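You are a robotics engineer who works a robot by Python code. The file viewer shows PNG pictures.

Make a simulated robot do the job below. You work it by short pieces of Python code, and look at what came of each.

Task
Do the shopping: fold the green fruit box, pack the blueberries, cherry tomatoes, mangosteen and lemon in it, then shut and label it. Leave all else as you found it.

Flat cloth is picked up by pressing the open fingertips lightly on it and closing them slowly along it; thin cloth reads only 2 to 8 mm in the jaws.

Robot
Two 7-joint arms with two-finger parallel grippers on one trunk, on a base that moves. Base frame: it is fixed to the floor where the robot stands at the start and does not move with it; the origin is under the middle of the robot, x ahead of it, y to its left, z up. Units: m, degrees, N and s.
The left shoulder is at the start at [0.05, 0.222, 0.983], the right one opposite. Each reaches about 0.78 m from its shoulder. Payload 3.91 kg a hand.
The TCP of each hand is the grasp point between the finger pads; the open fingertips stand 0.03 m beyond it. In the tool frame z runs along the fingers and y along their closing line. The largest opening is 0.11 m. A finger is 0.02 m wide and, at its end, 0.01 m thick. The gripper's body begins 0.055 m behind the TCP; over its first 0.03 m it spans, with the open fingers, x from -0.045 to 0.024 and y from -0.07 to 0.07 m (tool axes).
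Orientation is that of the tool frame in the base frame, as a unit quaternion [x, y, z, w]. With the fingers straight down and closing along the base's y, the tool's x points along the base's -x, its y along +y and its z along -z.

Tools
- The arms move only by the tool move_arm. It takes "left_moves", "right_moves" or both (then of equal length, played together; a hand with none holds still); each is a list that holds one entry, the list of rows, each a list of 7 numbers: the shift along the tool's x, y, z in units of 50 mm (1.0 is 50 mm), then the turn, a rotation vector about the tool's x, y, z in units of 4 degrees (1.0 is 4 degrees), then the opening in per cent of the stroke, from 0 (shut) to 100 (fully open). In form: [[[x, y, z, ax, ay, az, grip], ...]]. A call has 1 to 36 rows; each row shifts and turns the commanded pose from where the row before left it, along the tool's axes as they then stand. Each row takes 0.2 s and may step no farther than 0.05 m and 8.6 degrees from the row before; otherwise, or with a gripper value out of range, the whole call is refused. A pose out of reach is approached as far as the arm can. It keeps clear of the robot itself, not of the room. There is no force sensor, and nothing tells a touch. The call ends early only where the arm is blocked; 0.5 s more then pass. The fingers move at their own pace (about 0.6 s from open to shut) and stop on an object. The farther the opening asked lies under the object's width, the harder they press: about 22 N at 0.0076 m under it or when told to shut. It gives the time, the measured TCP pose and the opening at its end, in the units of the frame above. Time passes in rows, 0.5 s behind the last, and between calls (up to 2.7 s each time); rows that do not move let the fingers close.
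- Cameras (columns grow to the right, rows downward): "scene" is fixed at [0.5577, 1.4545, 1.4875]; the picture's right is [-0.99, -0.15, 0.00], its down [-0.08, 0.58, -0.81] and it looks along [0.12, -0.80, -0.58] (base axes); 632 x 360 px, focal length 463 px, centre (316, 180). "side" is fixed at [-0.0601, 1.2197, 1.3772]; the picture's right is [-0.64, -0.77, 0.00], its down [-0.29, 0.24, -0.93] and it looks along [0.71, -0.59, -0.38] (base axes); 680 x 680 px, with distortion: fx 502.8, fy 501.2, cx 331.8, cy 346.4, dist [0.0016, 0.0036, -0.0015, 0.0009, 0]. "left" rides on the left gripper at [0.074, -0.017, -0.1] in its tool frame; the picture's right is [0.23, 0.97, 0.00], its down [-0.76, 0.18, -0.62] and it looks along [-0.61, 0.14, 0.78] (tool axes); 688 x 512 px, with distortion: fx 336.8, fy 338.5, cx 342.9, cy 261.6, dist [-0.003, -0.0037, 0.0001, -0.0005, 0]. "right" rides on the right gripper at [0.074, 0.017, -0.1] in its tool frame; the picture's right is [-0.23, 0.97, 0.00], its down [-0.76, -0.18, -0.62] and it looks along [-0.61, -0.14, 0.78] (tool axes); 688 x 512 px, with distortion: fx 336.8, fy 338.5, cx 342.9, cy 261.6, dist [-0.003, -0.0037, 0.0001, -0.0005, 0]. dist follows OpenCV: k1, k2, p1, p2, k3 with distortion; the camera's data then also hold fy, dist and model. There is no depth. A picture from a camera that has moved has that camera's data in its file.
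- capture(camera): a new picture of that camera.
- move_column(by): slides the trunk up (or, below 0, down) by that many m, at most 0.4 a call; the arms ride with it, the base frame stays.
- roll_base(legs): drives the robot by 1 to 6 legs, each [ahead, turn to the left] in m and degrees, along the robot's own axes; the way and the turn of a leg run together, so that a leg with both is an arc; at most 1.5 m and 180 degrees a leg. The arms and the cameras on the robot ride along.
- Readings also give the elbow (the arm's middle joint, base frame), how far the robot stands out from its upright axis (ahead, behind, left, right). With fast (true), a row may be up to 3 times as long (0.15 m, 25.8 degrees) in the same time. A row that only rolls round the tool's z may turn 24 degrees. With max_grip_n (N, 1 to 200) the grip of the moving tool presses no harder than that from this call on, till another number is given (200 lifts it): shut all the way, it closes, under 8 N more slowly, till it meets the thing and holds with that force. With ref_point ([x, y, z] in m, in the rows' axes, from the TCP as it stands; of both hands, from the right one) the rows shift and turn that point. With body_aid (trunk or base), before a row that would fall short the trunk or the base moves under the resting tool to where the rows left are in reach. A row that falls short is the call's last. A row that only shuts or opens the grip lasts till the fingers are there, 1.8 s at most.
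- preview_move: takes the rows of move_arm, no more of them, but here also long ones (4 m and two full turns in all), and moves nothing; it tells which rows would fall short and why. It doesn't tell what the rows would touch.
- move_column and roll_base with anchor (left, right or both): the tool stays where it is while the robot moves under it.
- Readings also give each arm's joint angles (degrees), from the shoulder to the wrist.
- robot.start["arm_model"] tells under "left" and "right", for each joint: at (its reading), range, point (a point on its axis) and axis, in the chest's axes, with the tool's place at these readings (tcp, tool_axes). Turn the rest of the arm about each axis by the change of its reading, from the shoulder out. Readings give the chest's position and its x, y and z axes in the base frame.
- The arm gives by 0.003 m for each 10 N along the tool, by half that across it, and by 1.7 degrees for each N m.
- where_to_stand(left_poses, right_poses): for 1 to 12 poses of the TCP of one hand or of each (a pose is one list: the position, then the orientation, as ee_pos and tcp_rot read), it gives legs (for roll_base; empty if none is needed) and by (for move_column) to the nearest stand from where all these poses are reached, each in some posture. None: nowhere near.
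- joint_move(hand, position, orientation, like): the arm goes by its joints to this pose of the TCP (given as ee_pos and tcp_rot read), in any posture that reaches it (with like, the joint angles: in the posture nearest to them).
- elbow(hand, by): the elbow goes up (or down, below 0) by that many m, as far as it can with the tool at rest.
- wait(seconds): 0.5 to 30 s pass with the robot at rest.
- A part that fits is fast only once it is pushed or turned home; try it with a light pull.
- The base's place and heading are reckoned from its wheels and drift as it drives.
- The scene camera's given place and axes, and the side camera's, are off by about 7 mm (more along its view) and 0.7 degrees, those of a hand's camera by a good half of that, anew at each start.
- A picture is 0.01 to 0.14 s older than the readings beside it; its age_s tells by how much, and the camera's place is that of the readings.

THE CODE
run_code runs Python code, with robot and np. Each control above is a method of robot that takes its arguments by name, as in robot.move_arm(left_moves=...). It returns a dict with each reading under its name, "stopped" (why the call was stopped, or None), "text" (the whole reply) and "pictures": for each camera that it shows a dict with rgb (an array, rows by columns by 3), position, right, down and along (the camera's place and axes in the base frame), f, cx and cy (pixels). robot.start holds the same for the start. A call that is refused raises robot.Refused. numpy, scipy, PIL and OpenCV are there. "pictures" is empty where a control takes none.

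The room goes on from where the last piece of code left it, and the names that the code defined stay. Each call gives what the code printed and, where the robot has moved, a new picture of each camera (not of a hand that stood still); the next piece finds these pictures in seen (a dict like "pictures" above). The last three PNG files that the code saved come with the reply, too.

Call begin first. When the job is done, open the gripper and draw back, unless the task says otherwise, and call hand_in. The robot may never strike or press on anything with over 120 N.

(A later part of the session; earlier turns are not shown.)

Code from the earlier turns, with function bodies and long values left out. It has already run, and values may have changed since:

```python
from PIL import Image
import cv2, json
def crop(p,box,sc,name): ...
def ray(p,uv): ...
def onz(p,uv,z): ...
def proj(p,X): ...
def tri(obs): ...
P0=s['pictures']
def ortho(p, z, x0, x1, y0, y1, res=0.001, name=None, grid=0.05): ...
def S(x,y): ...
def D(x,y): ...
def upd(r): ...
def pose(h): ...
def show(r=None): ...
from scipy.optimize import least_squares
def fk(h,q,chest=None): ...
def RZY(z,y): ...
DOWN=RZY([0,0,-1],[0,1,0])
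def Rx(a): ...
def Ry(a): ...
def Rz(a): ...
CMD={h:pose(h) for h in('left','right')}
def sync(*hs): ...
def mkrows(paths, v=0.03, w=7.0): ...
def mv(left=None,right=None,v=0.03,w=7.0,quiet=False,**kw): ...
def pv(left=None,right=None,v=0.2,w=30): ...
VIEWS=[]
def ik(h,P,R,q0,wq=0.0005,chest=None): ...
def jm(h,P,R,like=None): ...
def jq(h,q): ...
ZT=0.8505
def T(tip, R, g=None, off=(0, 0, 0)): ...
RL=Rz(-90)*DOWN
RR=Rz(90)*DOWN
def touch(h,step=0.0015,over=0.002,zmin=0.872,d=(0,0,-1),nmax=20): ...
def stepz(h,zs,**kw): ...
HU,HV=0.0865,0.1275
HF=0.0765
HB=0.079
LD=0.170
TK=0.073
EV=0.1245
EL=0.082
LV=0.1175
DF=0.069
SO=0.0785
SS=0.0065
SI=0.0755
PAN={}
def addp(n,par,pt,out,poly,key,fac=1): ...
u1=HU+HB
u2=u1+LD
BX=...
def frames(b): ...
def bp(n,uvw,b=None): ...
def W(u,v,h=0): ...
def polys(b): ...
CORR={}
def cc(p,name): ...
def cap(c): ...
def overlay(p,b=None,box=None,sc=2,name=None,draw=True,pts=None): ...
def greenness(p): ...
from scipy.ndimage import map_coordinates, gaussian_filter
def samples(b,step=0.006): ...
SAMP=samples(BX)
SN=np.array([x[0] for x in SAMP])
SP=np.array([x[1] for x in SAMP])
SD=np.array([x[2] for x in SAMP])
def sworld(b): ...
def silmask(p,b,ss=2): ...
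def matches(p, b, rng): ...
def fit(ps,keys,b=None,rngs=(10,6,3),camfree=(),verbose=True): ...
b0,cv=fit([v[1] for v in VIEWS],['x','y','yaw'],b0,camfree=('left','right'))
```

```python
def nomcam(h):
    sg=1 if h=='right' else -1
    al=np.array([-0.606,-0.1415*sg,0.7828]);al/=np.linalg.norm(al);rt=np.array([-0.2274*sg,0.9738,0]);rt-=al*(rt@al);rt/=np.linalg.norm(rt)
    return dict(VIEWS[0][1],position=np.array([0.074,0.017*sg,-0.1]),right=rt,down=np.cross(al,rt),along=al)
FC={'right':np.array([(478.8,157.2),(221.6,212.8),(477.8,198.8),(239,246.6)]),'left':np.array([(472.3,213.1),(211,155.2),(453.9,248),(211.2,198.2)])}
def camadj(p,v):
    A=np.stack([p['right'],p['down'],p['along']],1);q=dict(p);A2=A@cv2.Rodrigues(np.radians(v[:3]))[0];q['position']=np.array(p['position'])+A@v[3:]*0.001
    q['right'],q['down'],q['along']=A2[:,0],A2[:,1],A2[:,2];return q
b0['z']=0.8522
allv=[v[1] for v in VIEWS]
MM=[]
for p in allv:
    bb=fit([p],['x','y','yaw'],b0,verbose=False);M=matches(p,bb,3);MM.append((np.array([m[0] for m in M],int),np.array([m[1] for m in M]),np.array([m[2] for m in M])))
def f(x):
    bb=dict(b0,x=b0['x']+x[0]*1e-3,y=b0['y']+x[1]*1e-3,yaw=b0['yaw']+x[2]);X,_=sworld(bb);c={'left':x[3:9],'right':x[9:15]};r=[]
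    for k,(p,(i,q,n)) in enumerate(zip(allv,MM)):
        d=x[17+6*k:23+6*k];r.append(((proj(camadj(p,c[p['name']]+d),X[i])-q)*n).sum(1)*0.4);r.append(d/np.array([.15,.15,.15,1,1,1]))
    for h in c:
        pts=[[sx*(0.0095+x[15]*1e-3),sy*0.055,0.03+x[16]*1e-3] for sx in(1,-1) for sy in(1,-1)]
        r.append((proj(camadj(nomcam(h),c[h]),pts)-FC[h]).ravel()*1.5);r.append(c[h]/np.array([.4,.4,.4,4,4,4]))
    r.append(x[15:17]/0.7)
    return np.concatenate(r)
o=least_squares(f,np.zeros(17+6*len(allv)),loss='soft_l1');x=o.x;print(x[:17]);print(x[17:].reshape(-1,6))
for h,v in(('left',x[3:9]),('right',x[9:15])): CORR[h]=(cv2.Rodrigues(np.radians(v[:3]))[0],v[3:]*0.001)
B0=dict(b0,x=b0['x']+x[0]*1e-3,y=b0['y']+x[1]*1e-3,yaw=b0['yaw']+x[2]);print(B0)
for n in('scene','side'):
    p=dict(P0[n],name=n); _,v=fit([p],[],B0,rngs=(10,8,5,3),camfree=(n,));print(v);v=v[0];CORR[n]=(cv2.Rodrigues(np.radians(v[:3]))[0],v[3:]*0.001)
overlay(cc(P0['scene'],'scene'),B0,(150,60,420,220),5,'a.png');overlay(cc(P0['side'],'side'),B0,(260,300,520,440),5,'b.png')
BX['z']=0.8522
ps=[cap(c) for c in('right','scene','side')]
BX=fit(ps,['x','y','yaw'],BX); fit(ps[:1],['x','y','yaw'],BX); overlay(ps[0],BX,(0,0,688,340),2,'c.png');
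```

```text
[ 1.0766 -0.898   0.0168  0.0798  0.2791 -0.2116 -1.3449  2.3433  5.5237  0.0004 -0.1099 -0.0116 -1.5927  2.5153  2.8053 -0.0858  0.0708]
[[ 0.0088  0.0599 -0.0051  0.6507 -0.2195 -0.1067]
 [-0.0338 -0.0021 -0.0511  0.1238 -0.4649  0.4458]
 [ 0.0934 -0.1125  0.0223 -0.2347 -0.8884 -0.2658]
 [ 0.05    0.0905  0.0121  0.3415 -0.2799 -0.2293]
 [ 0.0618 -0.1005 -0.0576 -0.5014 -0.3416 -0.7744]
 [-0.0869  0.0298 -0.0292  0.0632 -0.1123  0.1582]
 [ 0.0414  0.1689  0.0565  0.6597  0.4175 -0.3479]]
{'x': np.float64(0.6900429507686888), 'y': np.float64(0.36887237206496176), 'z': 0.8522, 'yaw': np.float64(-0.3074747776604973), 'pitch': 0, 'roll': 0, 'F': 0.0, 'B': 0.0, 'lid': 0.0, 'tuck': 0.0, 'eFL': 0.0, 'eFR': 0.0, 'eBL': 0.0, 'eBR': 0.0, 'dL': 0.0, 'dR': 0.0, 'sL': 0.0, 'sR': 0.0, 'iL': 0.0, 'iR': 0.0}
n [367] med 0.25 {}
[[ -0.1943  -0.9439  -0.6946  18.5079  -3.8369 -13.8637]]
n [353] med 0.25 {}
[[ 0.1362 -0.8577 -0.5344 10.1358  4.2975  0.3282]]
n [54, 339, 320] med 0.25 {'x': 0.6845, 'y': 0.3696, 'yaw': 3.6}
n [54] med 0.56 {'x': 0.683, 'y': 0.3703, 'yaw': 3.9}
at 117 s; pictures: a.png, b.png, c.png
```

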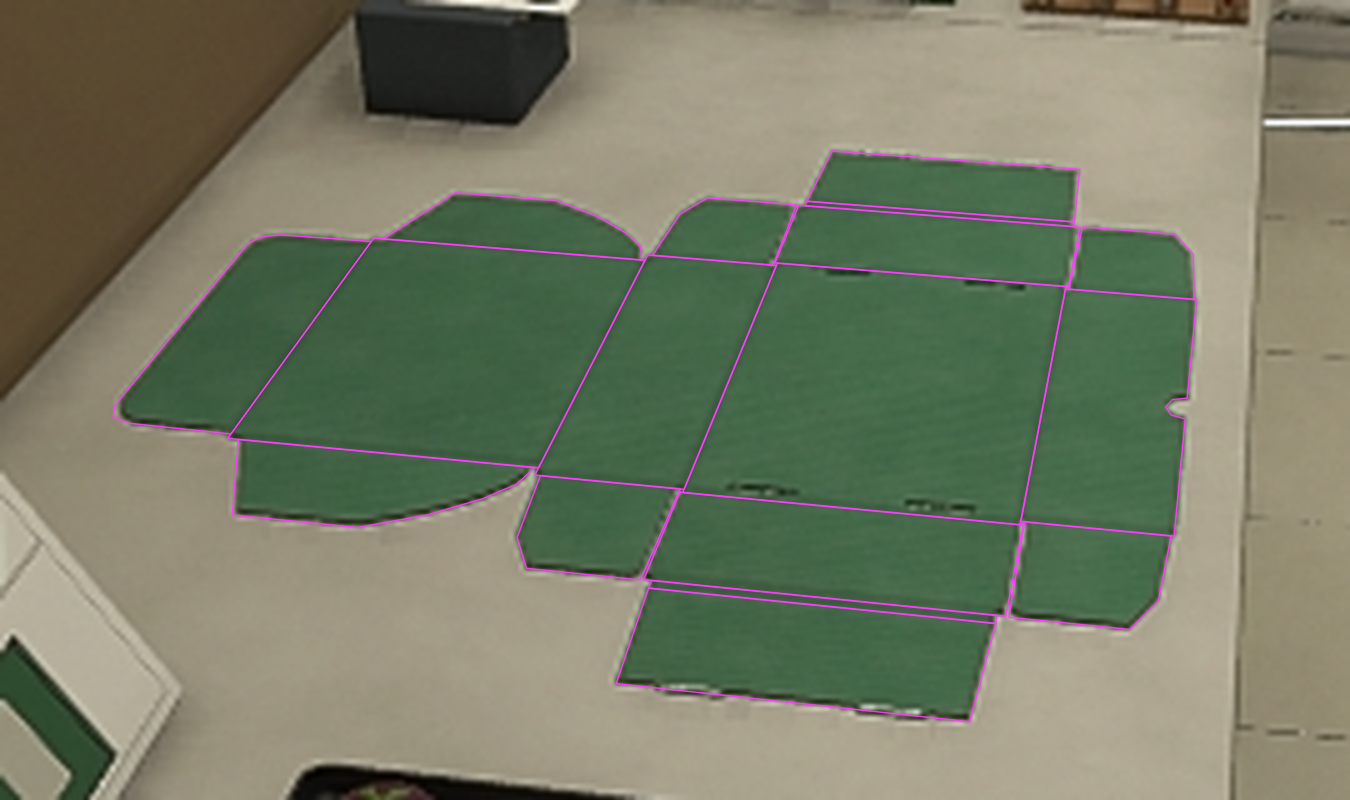

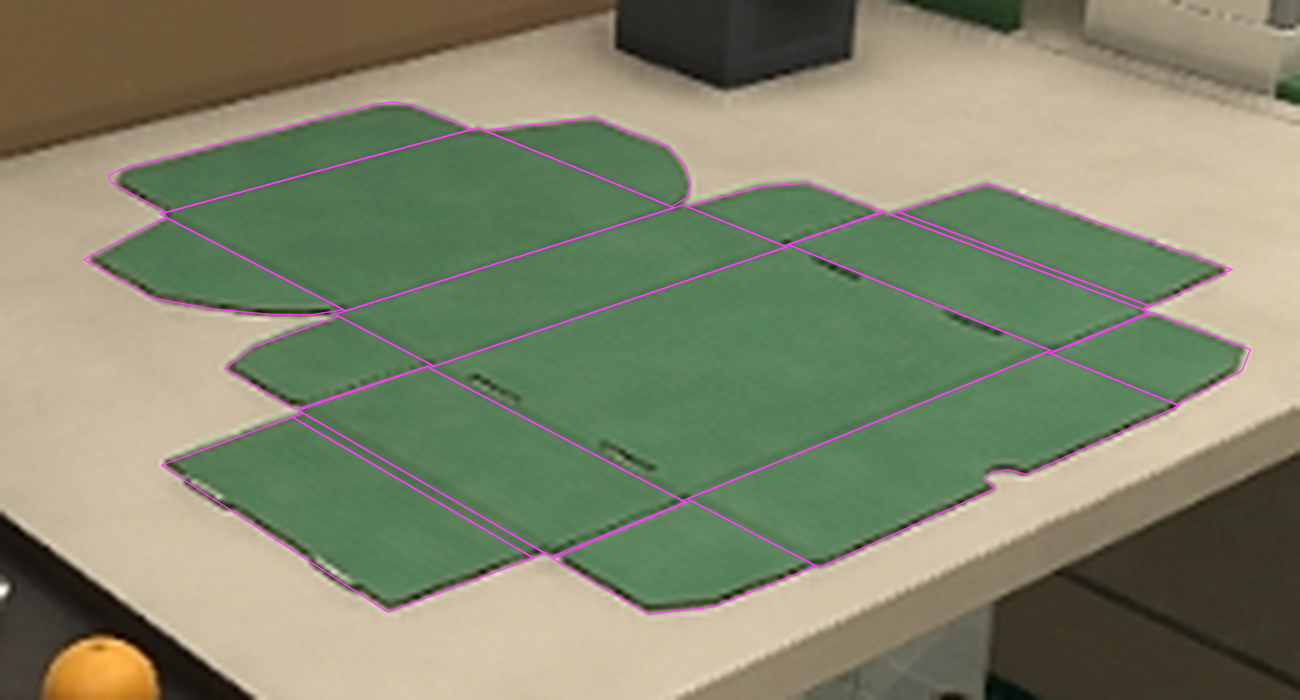

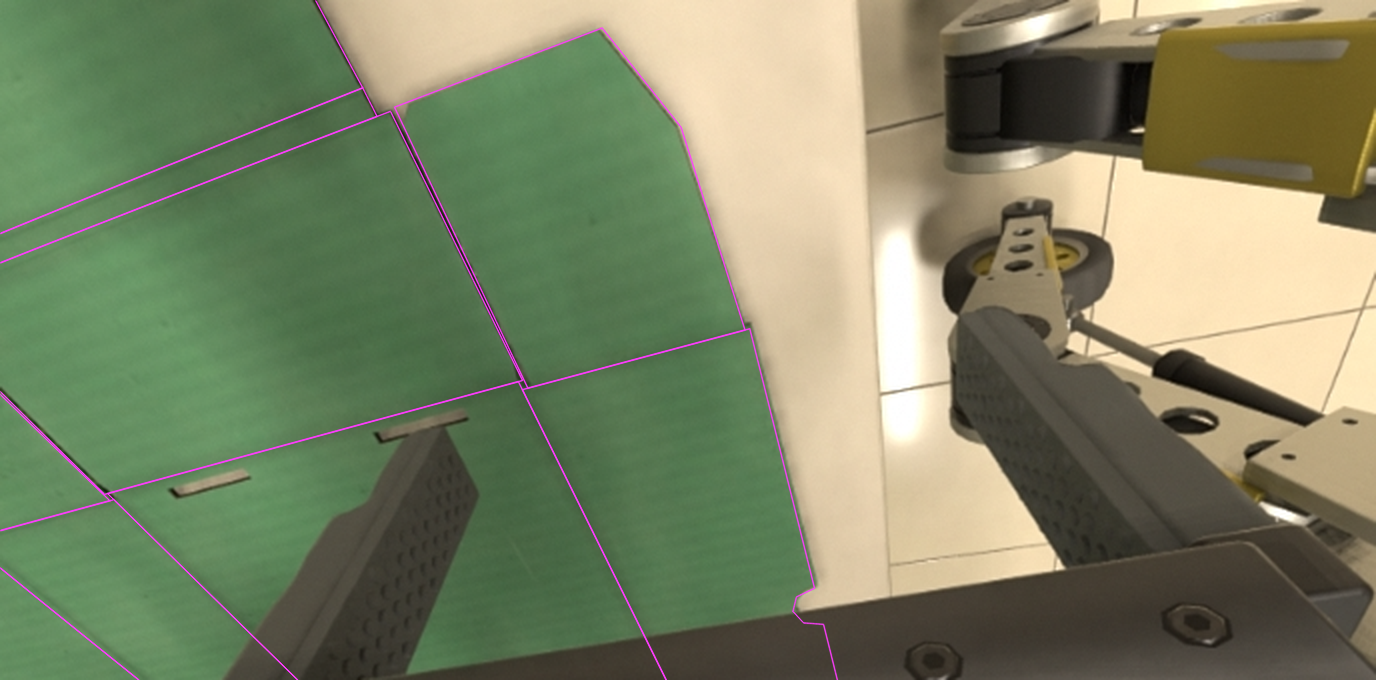

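```python
def look(cams=('scene','side'),keys=None,rngs=(10,6,3),draw=True,extra=None):
    global BX,PS
    PS={c:cap(c) for c in cams}
    if keys: BX=fit(list(PS.values()),keys,BX,rngs=rngs)
    redraw(draw)
def redraw(draw=True):
    for c,p in PS.items():
        if c in('scene','side'):
            uv=proj(p,np.vstack(list(polys(BX).values())));lo=np.maximum(uv.min(0)-20,0).astype(int);hi=np.minimum(uv.max(0)+20,p['rgb'].shape[1::-1]).astype(int)
            overlay(p,BX,(lo[0],lo[1],hi[0],hi[1]),min(1100/(hi[0]-lo[0]),800/(hi[1]-lo[1])),'o_%s.png'%c,draw)
        else: overlay(p,BX,(0,0,688,340),1.7,'o_%s.png'%c,draw)
stepz('left',[0.876])
Rb=Rz(BX['yaw']); R1=Rb*Ry(-3.5)*RR; g=30; hw=0.055*g/100
def padA(u,h,v=-0.035): 
    p=W(u,v);p[2]=ZT+h; return T(p,R1,g,off=(0,hw,0))
ue=-HU-HF
mv(right=[padA(ue-0.008,0.04)],max_grip_n=200)
mv(right=[padA(ue-0.008,0.004)],v=0.012)
mv(right=[padA(ue-0.008,0.0)])
print(CMD['right'][0])
mv(right=[padA(ue-0.002,0.0),padA(ue+0.0025,0.0)],v=0.003)
mv(right=[padA(ue+0.0027,0.003),padA(ue+0.003,0.007),padA(ue+0.004,0.012),padA(ue+0.0052,0.017),padA(ue+0.007,0.022)],v=0.004)
BX['F']=15
look(('scene','side','right'),['x','y','yaw','F'])
```

```text
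0.876 [0.722  0.3726 0.8833] [2.  0.6 7.3] 0.1097
right pos [0.5305 0.3266 0.9207] err mm [-0.2  1.7 -0.8] deg [-0.1 -0.2 -0.2] w 0.0325 J [84.0, 27.1, -100.9, 122.0, 74.4, -81.8, 4.8]
right pos [0.5308 0.3235 0.8842] err mm [ 0.1 -1.4 -1.3] deg [-0.  -0.3 -0.1] w 0.0325 J [79.8, 26.8, -104.2, 119.6, 68.7, -78.9, 4.5]
right pos [0.53   0.3245 0.8819] err mm [-0.7 -0.4  0.4] deg [-0.  -0.3 -0.2] w 0.0324 J [79.6, 26.7, -104.4, 119.3, 68.4, -78.7, 4.4]
[0.5307 0.3249 0.8815]
right pos [0.5368 0.3242 0.8826] err mm [-4.3 -1.4  1.1] deg [-0.2  0.3 -0.1] w 0.0336 J [79.7, 26.5, -103.9, 117.5, 69.7, -78.5, 2.4]
right pos [0.546  0.3256 0.9033] err mm [ 0.4 -0.3 -0.2] deg [-0.1 -0.2 -0.2] w 0.0327 J [81.9, 26.9, -101.6, 117.8, 72.6, -80.2, 1.5]
n [331, 289, 10] med 0.26 {'x': 0.6865, 'y': 0.3695, 'yaw': 3.6, 'F': 1.3}
at 123 s; pictures: scene, right, side, o_scene.png, o_side.png, o_right.png
```

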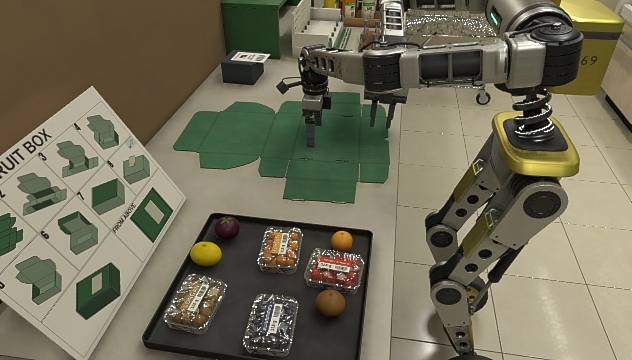

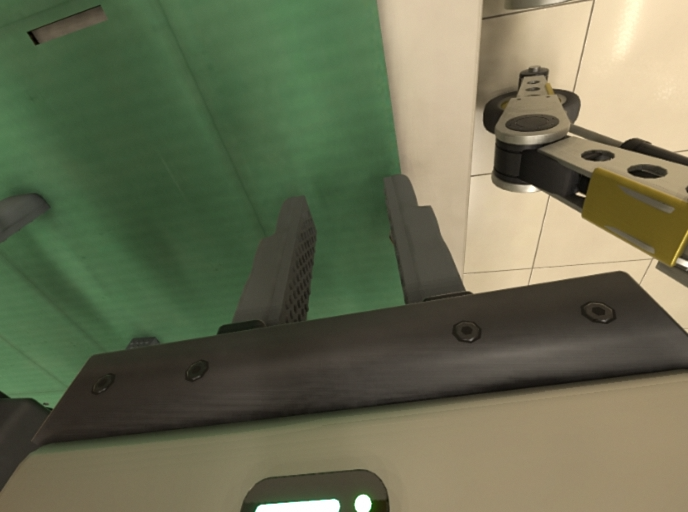

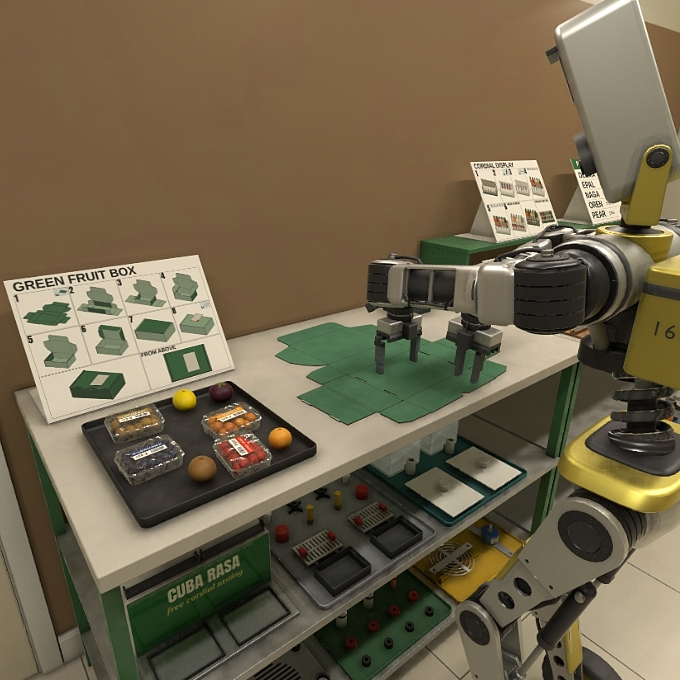

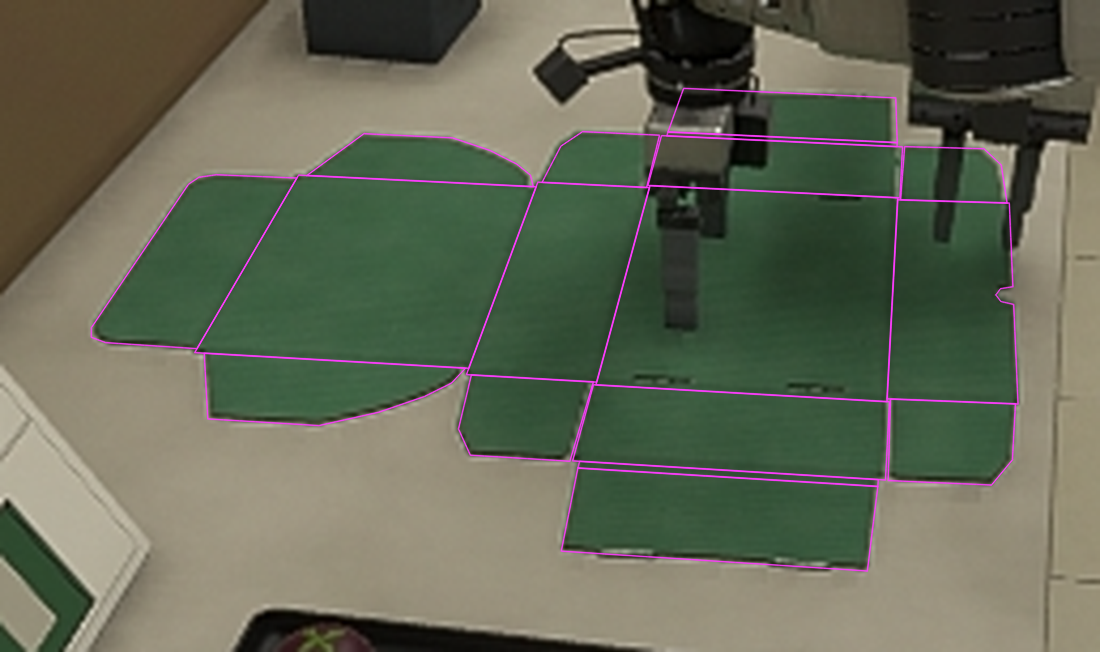

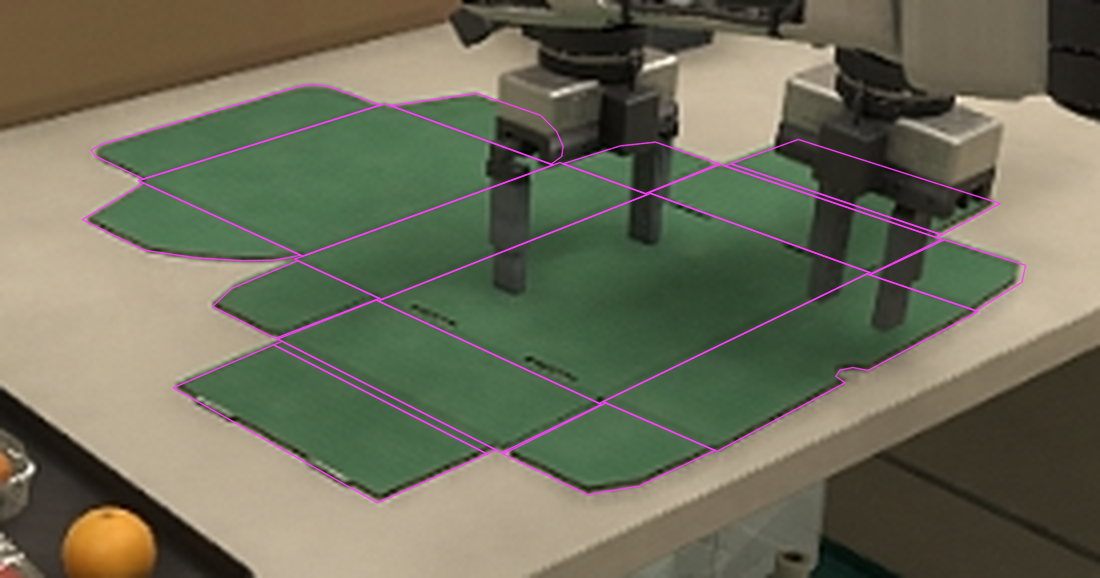

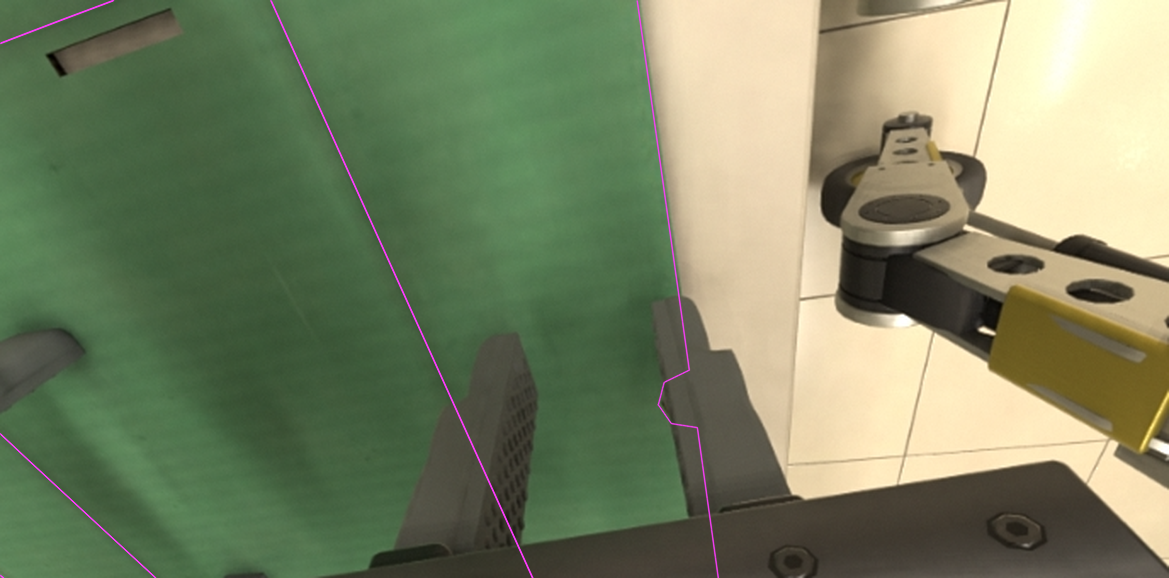

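```python
show()
BX['F']=0
mv(left=[((0.72,0.372,0.93),None,None)],right=[((0.546,0.3256,0.93),None,None)])
g=70;hw=0.055*g/100
def hookL(p,h,yaw): return T((p[0],p[1],ZT+h),Rz(yaw)*Ry(3.5)*RL,g,off=(0,hw,0))
def hookR(p,h,yaw): return T((p[0],p[1],ZT+h),Rz(yaw)*Ry(3.5)*RR,g,off=(0,-hw,0))
pl=W(0.083+0.008,0.255);pr=W(0.083+0.008,-0.255);print(pl,pr)
mv(left=[hookL(pl,0.04,3.6)],right=[hookR(pr,0.04,3.6)],w=8)
mv(left=[hookL(pl,0.004,3.6),hookL(pl,0.0,3.6)],right=[hookR(pr,0.004,3.6),hookR(pr,0.0,3.6)],v=0.012)
print(CMD)
b1=dict(BX,x=0.632,y=0.372,yaw=0)
pl2=bp('base',(0.082,0.255),b1);pr2=bp('base',(0.082,-0.255),b1)
mv(left=[hookL(pl2,0.0003,0)],right=[hookR(pr2,0.0003,0)],v=0.006)
BX=b1
look(('scene','side'),['x','y','yaw'],rngs=(14,8,4,3))
```

```text
t 123.0 stopped None base [0.2091, 0.3766, 1.3] chest [0.2064, 0.3743, 1.1903] out [0.616, 0.293, 0.293, 0.4]
  left [0.723  0.3721 0.8831] z [ 0.006  0.    -1.   ] y [ 0.008 -1.     0.   ] w 0.1099 J [81.4, 1.0, -100.7, 56.5, 88.5, -76.1, -124.5] elb [0.5451, 0.5923, 1.141]
  right [0.546  0.3256 0.9033] z [ 0.065  0.002 -0.998] y [-0.996 -0.058 -0.065] w 0.0327 J [81.9, 26.9, -101.6, 117.8, 72.6, -80.2, 1.5] elb [0.5358, 0.0427, 1.1475]
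left pos [0.721  0.3724 0.931 ] err mm [1.  0.4 1. ] deg [-0.1  0.2  0.2] w 0.1102 J [85.7, 3.1, -97.5, 61.3, 90.0, -81.1, -122.8]
right pos [0.5457 0.3252 0.9296] err mm [-0.3 -0.4 -0.4] deg [-0.  -0.1 -0.1] w 0.0327 J [84.6, 27.6, -99.0, 119.7, 76.3, -82.6, 1.5]
[0.7614 0.6297 0.8522] [0.7932 0.1207 0.8522]
left pos [0.7251 0.6277 0.9229] err mm [0.2 0.3 0.1] deg [-0.  -0.3  0.2] w 0.0771 J [85.4, 38.5, -97.3, 74.3, 91.4, -81.8, -52.0]
right pos [0.7586 0.117  0.9232] err mm [ 2.  -1.4  0.4] deg [0.  0.2 0.1] w 0.0771 J [84.6, 37.2, -96.0, 65.2, 91.6, -83.1, -64.3]
left pos [0.7243 0.627  0.8838] err mm [-0.6 -0.4  1. ] deg [-0.  -0.3 -0.1] w 0.0771 J [81.0, 37.1, -97.8, 71.8, 89.3, -77.8, -52.9]
right pos [0.7584 0.1187 0.8827] err mm [ 1.8  0.3 -0.1] deg [-0.1 -0.2  0.1] w 0.0761 J [80.2, 35.8, -96.2, 62.9, 89.7, -78.9, -64.8]
{'left': (array([0.7249, 0.6274, 0.8828]), Rotation.from_matrix(array([[-0.0628,  0.9962, -0.0609],
                            [ 0.998 ,  0.0627, -0.0038],
                            [ 0.    , -0.061 , -0.9981]]))), 'right': (array([0.7566, 0.1184, 0.8828]), Rotation.from_matrix(array([[ 0.0628, -0.9962, -0.0609],
                            [-0.998 , -0.0627, -0.0038],
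                            [ 0.    ,  0.061 , -0.9981]])))}
left pos [0.6768 0.6284 0.8831] err mm [-0.6  1.4  0. ] deg [ 0.  -0.3  0.2] w 0.0771 J [80.6, 45.0, -98.3, 87.1, 86.2, -77.2, -48.3]
right pos [0.6782 0.1169 0.8831] err mm [ 0.8 -0.1  0. ] deg [-0.   0.1 -0.2] w 0.0768 J [80.4, 49.7, -98.2, 89.8, 86.0, -77.2, -47.5]
n [237, 192] med 0.26 {'x': 0.6336, 'y': 0.3719, 'yaw': 0.1}
at 132 s; pictures: scene, right, left, side, o_scene.png, o_side.png
```

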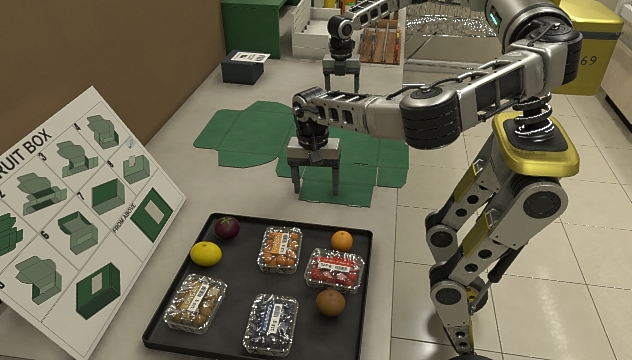

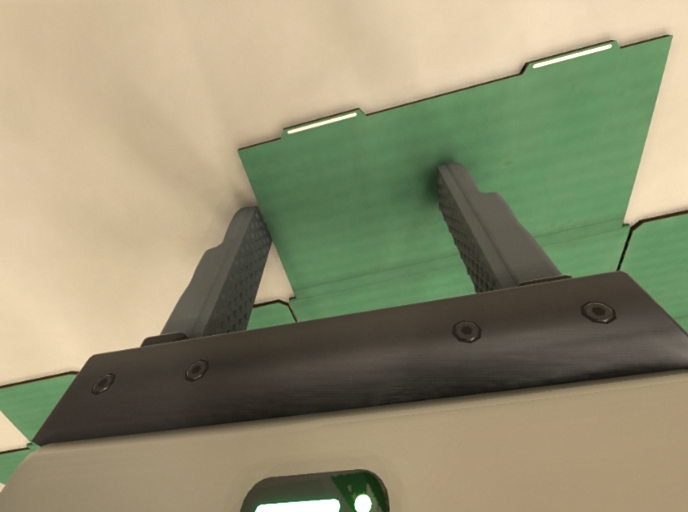

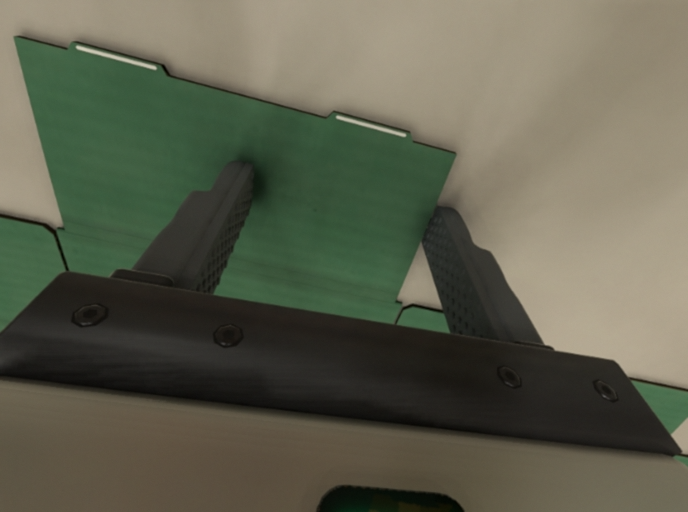

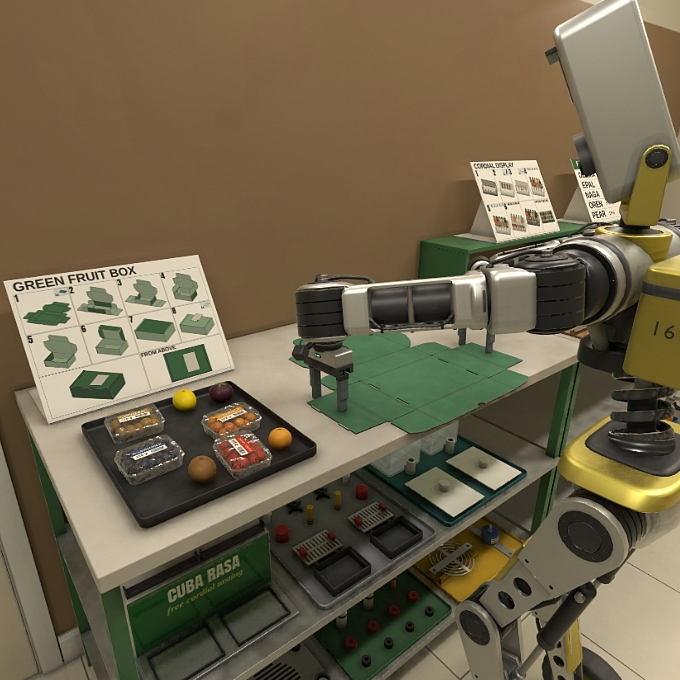

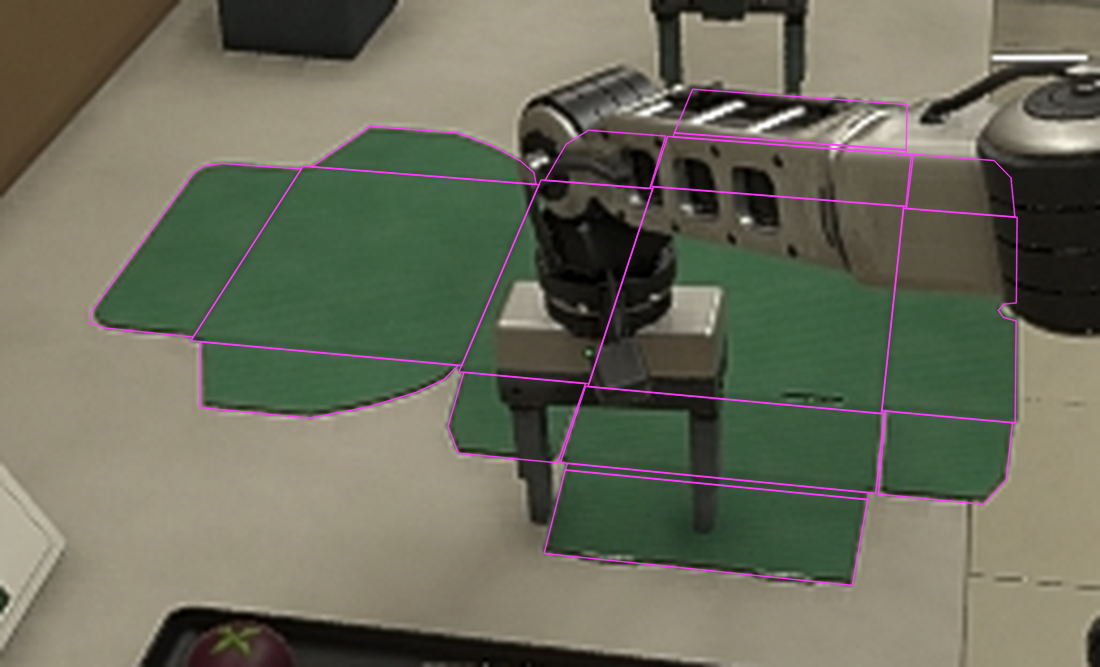

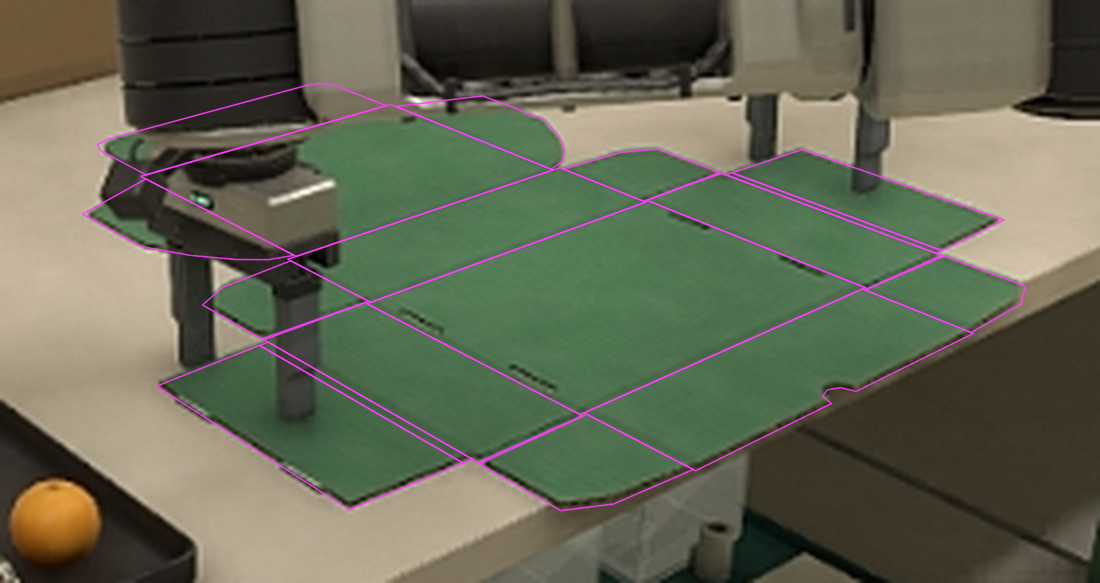

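```python
mv(left=[(CMD['left'][0]+[0.004,0,0.05],None,None)],right=[(CMD['right'][0]+[0.004,0,0.06],None,None)])
mv(left=[(W(0.06,0.04,0.075),Rz(-180)*DOWN,100)],right=[((0.52,0.16,0.97),Rz(40)*Ry(-15)*DOWN,0)],w=8)
mv(left=[T(W(0.06,0.04,0.003),Rz(-180)*DOWN),T(W(0.06,0.04,-0.005),Rz(-180)*DOWN)],v=0.012)
R2=Rz(25)*Ry(-45)*DOWN
def fr(u,h,v=-0.04,R=None): return T(W(u,v,h),R or R2,0,off=(-0.01,0,0))
def arcF(a,r=0.062,**k): return fr(-HU-r*np.cos(np.radians(a)),r*np.sin(np.radians(a)),**k)
path=[fr(-0.185,0.05),fr(-0.185,-0.012),fr(-0.152,-0.008)]+[arcF(a) for a in range(0,101,10)]
pv(right=path)
```

```text
left pos [0.68   0.6272 0.9323] err mm [-1.4  0.2 -0.8] deg [ 0.  -0.3  0.2] w 0.0771 J [85.1, 46.2, -95.4, 89.3, 88.9, -83.4, -48.0]
right pos [0.6812 0.1177 0.9436] err mm [-0.2  0.7  0.5] deg [-0.2  0.1 -0.2] w 0.0768 J [85.7, 51.1, -94.7, 92.2, 89.4, -84.8, -47.2]
left pos [0.6938 0.412  0.9279] err mm [0.3 0.1 0.7] deg [0. 0. 0.] w 0.1101 J [84.2, 13.7, -94.6, 77.0, 85.8, -83.0, -117.7]
right pos [0.5193 0.1615 0.9714] err mm [-0.7  1.5  1.4] deg [ 0.  -0.3 -0.2] w 0.0 J [82.7, 76.8, -90.9, 143.3, 75.1, -73.3, 29.6]
left pos [0.6929 0.4116 0.8833] err mm [-0.6 -0.3  6.1] deg [ 0.  -0.1  0.2] w 0.1101 J [80.6, 12.5, -97.9, 74.0, 83.8, -78.0, -118.3]
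right hand would fall short: row 1, 2, 3, 4, 5, 6, 7, 8, 9, 10, 11, 12, 13, 14, 15 (row 1: joint 4 at its end (1 is at the shoulder); short by 0.093 m and 16.0 degrees; another posture of the arm reaches the last pose; with body_aid the robot looks for a place from which the rows are in reach)
at 137 s; pictures: scene, right, left, side
```

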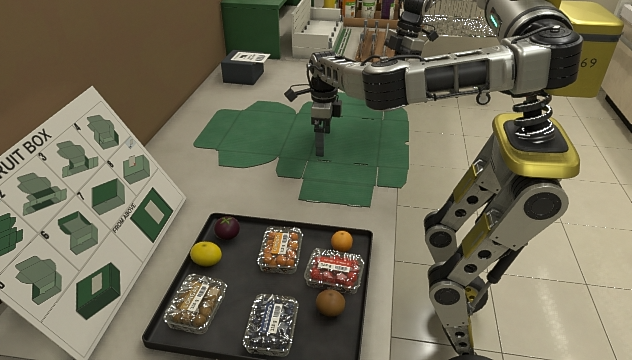

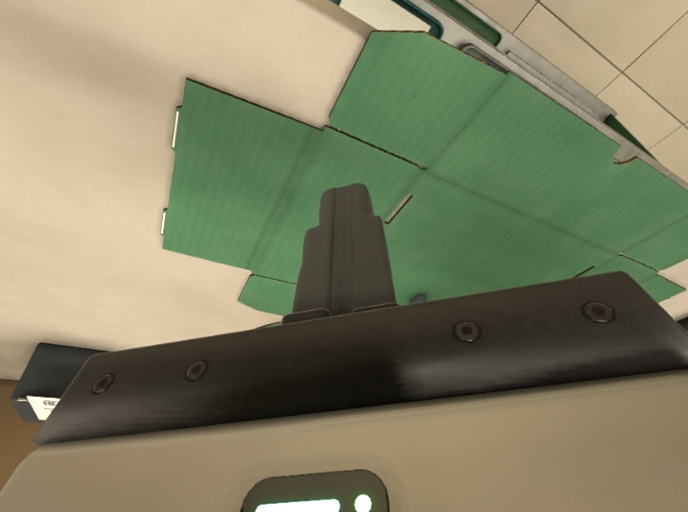

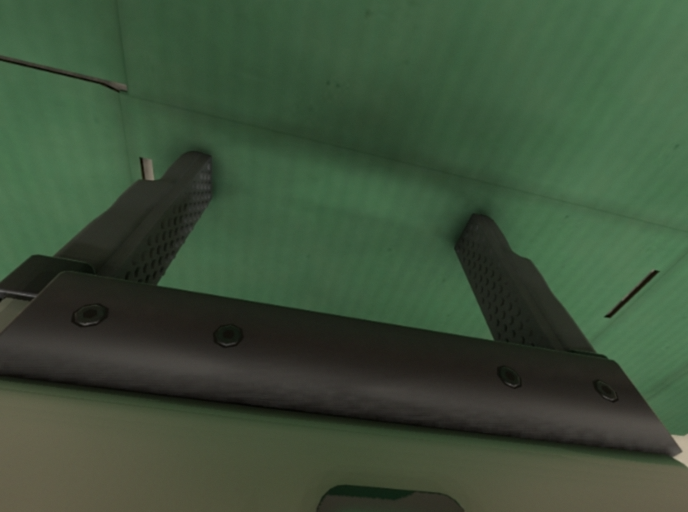

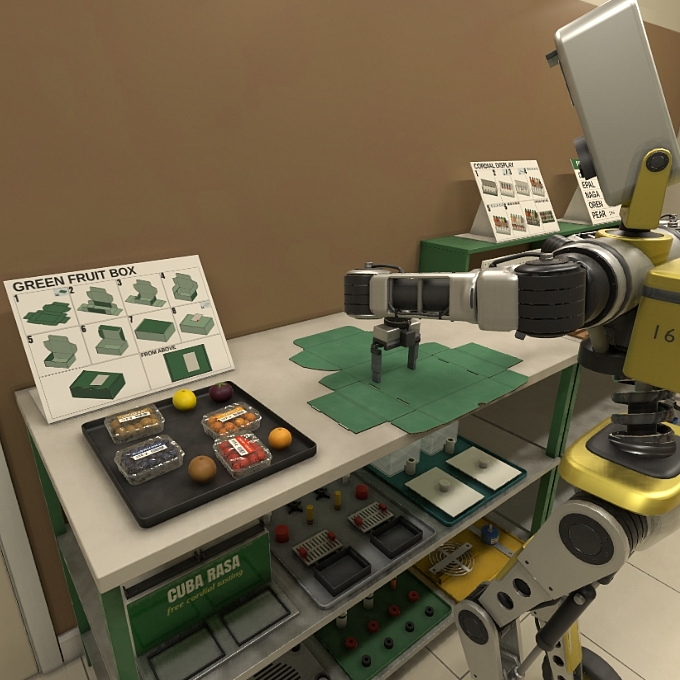

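```python
mv(left=[(W(0.06,0.04,0.12),None,None)])
r=upd(robot.roll_base(legs=[[-0.09,0]])); sync(); show()
OFFS=[np.eye(3),np.zeros(3)]
def cap(c):
    r=robot.capture(camera=c); p=cc(r['pictures'][c],c); p['name']=c
    if c in('scene','side'):
        R,t=OFFS; p['position']=R@p['position']+t
        for k in('right','down','along'): p[k]=R@p[k]
    return p
def rereg(hp,fp):
    global BX
    bf=fit(fp,['x','y','yaw'],BX); bh=fit(hp,['x','y','yaw'],bf)
    R=Rz(bh['yaw']-bf['yaw']).as_matrix(); t=np.array([bh['x'],bh['y'],0])-R@np.array([bf['x'],bf['y'],0])
    OFFS[0]=R@OFFS[0]; OFFS[1]=R@OFFS[1]+t; BX=bh
mv(left=[((0.60,0.56,1.02),Rz(-90)*DOWN,100)],right=[((0.56,0.18,1.02),Rz(60)*DOWN,100)],w=8)
upd(robot.wait(seconds=1))
hp=[cap('left'),cap('right')]; fp=[cap('scene'),cap('side')]
for p in hp: fit([p],['x','y','yaw'],BX)
rereg(hp,fp)
```

```text
left pos [0.6917 0.4106 0.9722] err mm [-1.8 -1.3  0. ] deg [-0.1 -0.1  0.2] w 0.1101 J [88.2, 14.5, -91.9, 79.0, 88.7, -87.2, -116.6]
t 139.6 stopped None base [0.117, 0.3733, 1.5] chest [0.1199, 0.3715, 1.1854] out [0.585, 0.293, 0.337, 0.566]
  left [0.6043 0.4093 0.9724] z [ 0.002 -0.002 -1.   ] y [ 0.004 -1.     0.002] w 0.1101 J [88.2, 14.4, -91.9, 78.9, 88.8, -87.3, -116.6] elb [0.4519, 0.6569, 1.176]
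  right [0.432  0.1595 0.9704] z [ 0.199  0.168 -0.966] y [-0.644  0.765  0.   ] w 0.0 J [82.8, 76.8, -90.8, 143.2, 75.5, -73.5, 29.3] elb [0.2732, -0.1315, 1.1719]
left pos [0.5975 0.5593 1.0186] err mm [-2.5 -0.7 -1.4] deg [-0.  -0.   0.2] w 0.1101 J [91.1, 38.8, -88.2, 91.8, 90.9, -92.4, -38.4]
right pos [0.5602 0.1789 1.0196] err mm [ 0.2 -1.1 -0.4] deg [0.2 0.1 0. ] w 0.1102 J [90.5, 48.8, -87.0, 105.3, 91.4, -93.0, -1.8]
n [110] med 0.47 {'x': 0.6305, 'y': 0.3727, 'yaw': 0.1}
n [89] med 0.5 {'x': 0.631, 'y': 0.3743, 'yaw': 0.4}
n [309, 267] med 0.25 {'x': 0.6331, 'y': 0.3716, 'yaw': -0.0}
n [101, 89] med 0.79 {'x': 0.6313, 'y': 0.3734, 'yaw': 0.3}
at 143 s; pictures: scene, right, left, side
```

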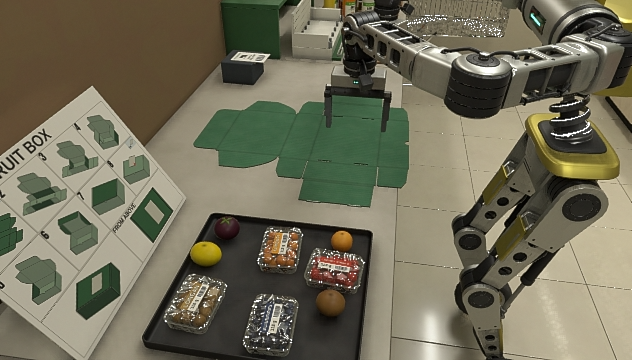

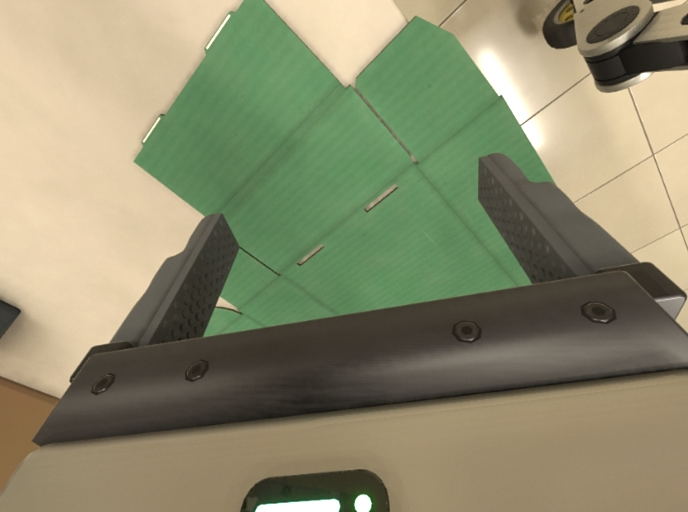

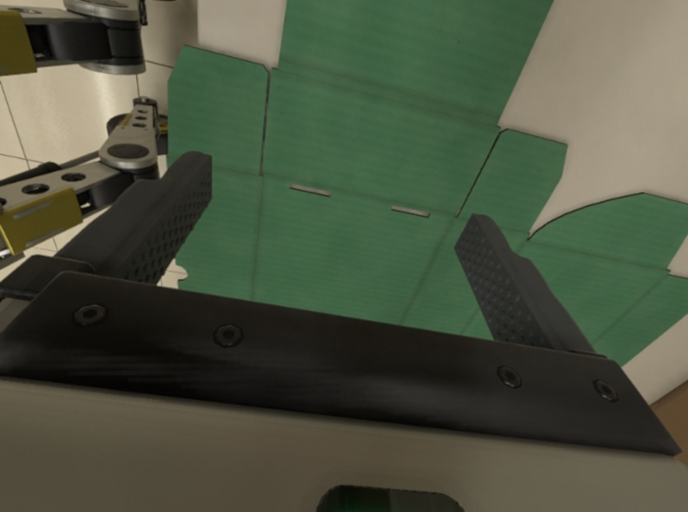

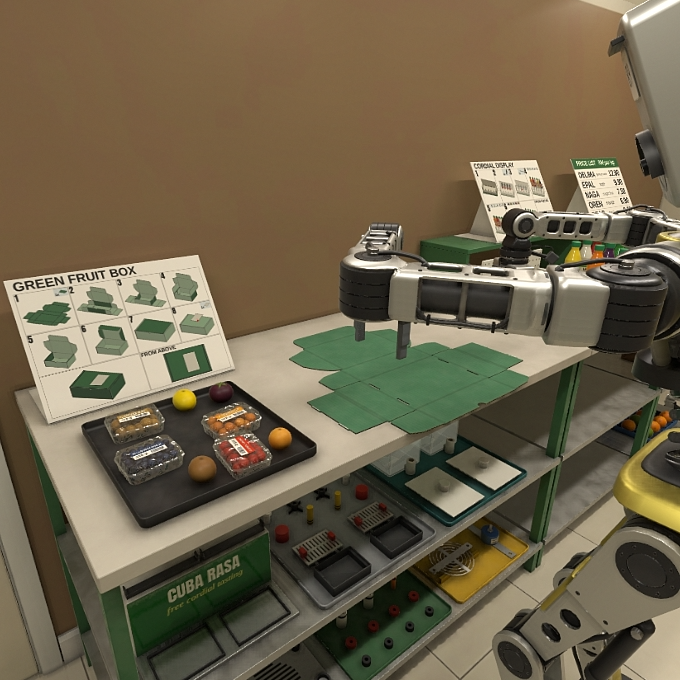

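```python
RH=Rz(-180)*DOWN
mv(left=[(W(0.055,0.05,0.075),RH,100)],right=[((0.50,0.24,0.98),Rz(35)*Ry(-15)*DOWN,0)],w=8)
mv(left=[T(W(0.055,0.05,0.003),RH),T(W(0.055,0.05,-0.005),RH)],v=0.012)
R2=Rz(25)*Ry(-42)*DOWN
path=[fr(-0.185,0.05),fr(-0.185,-0.012),fr(-0.152,-0.008)]+[arcF(a) for a in range(0,101,10)]
r=pv(right=path)
```

```text
left pos [0.6867 0.4251 0.9258] err mm [ 0.6  1.4 -1.4] deg [0.3 0.  0.3] w 0.1101 J [81.5, 3.0, -89.9, 45.5, 84.0, -84.0, -138.2]
right pos [0.4986 0.2394 0.9805] err mm [-1.4 -0.6  0.5] deg [ 0.  -0.1 -0.1] w 0.0001 J [81.6, 52.0, -87.0, 128.2, 73.4, -79.2, 43.5]
left pos [0.686  0.4245 0.8833] err mm [-0.1  0.8  6.1] deg [ 0.  -0.2  0.3] w 0.1096 J [77.5, 1.0, -89.7, 40.9, 81.6, -80.6, -140.6]
right hand would fall short: row 1 (row 1: joint 4 at its end (1 is at the shoulder); short by 0.031 m and 7.0 degrees; another posture of the arm reaches the last pose; with body_aid the robot looks for a place from which the rows are in reach)
at 148 s; pictures: scene, right, left, side
```

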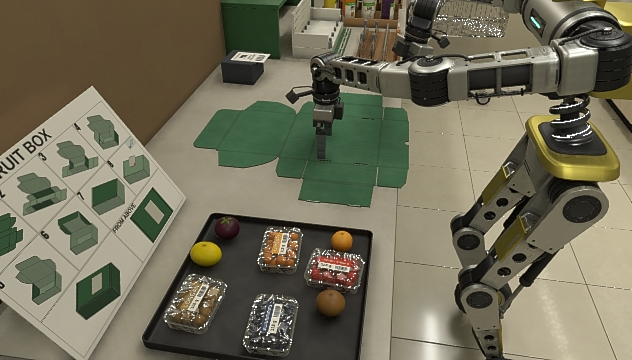

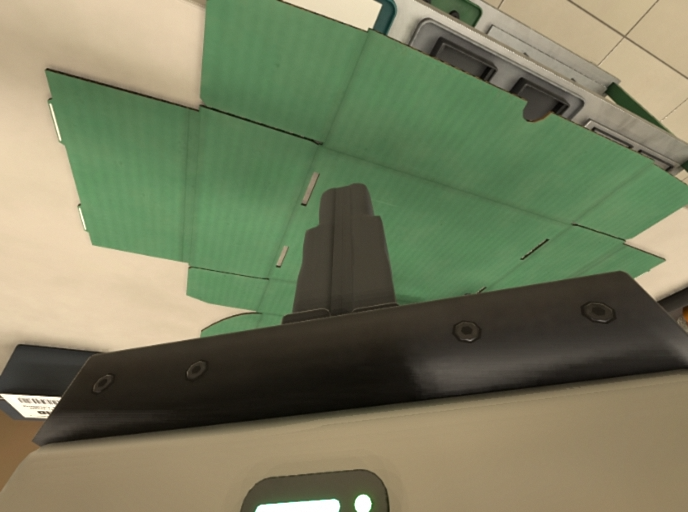

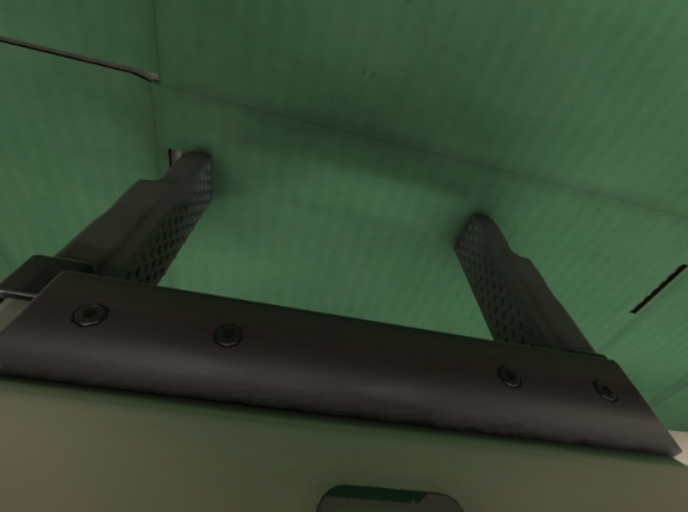

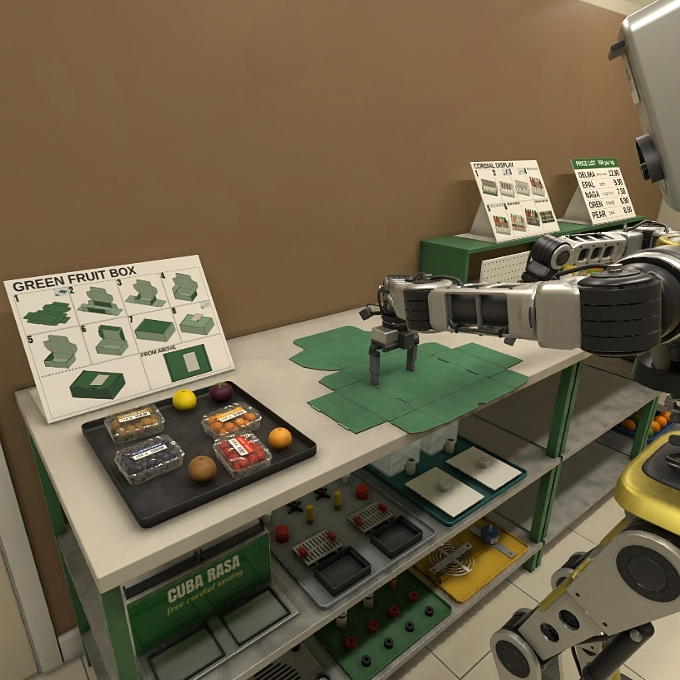

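```python
R2=Rz(15)*Ry(-42)*DOWN
mv(right=[fr(-0.18,0.04,R=Rz(20)*Ry(-25)*DOWN),fr(-0.18,-0.014)])
mv(right=[fr(-0.155,-0.010)]+[arcF(a,0.064) for a in range(0,41,8)],v=0.01)
BX['F']=42
look(('scene','side','right'),['x','y','yaw','F','eFL','eFR'])
```

```text
right pos [0.4253 0.3244 0.856 ] err mm [ 0.3 -1.   2.2] deg [-0.2 -0.1  0.1] w 0.0001 J [57.7, 30.1, -111.3, 133.6, 2.3, -91.6, 98.7]
right pos [0.4669 0.3238 0.9096] err mm [-2.5 -1.8  0.7] deg [-0.3  0.4  0. ] w 0.0001 J [66.4, 32.7, -103.2, 135.1, 16.0, -89.1, 93.7]
n [333, 215, 156] med 0.47 {'x': 0.6358, 'y': 0.3716, 'yaw': 1.3, 'F': 40.1, 'eFL': -1.0, 'eFR': 0.7}
at 153 s; pictures: scene, right, side, o_scene.png, o_side.png, o_right.png
```

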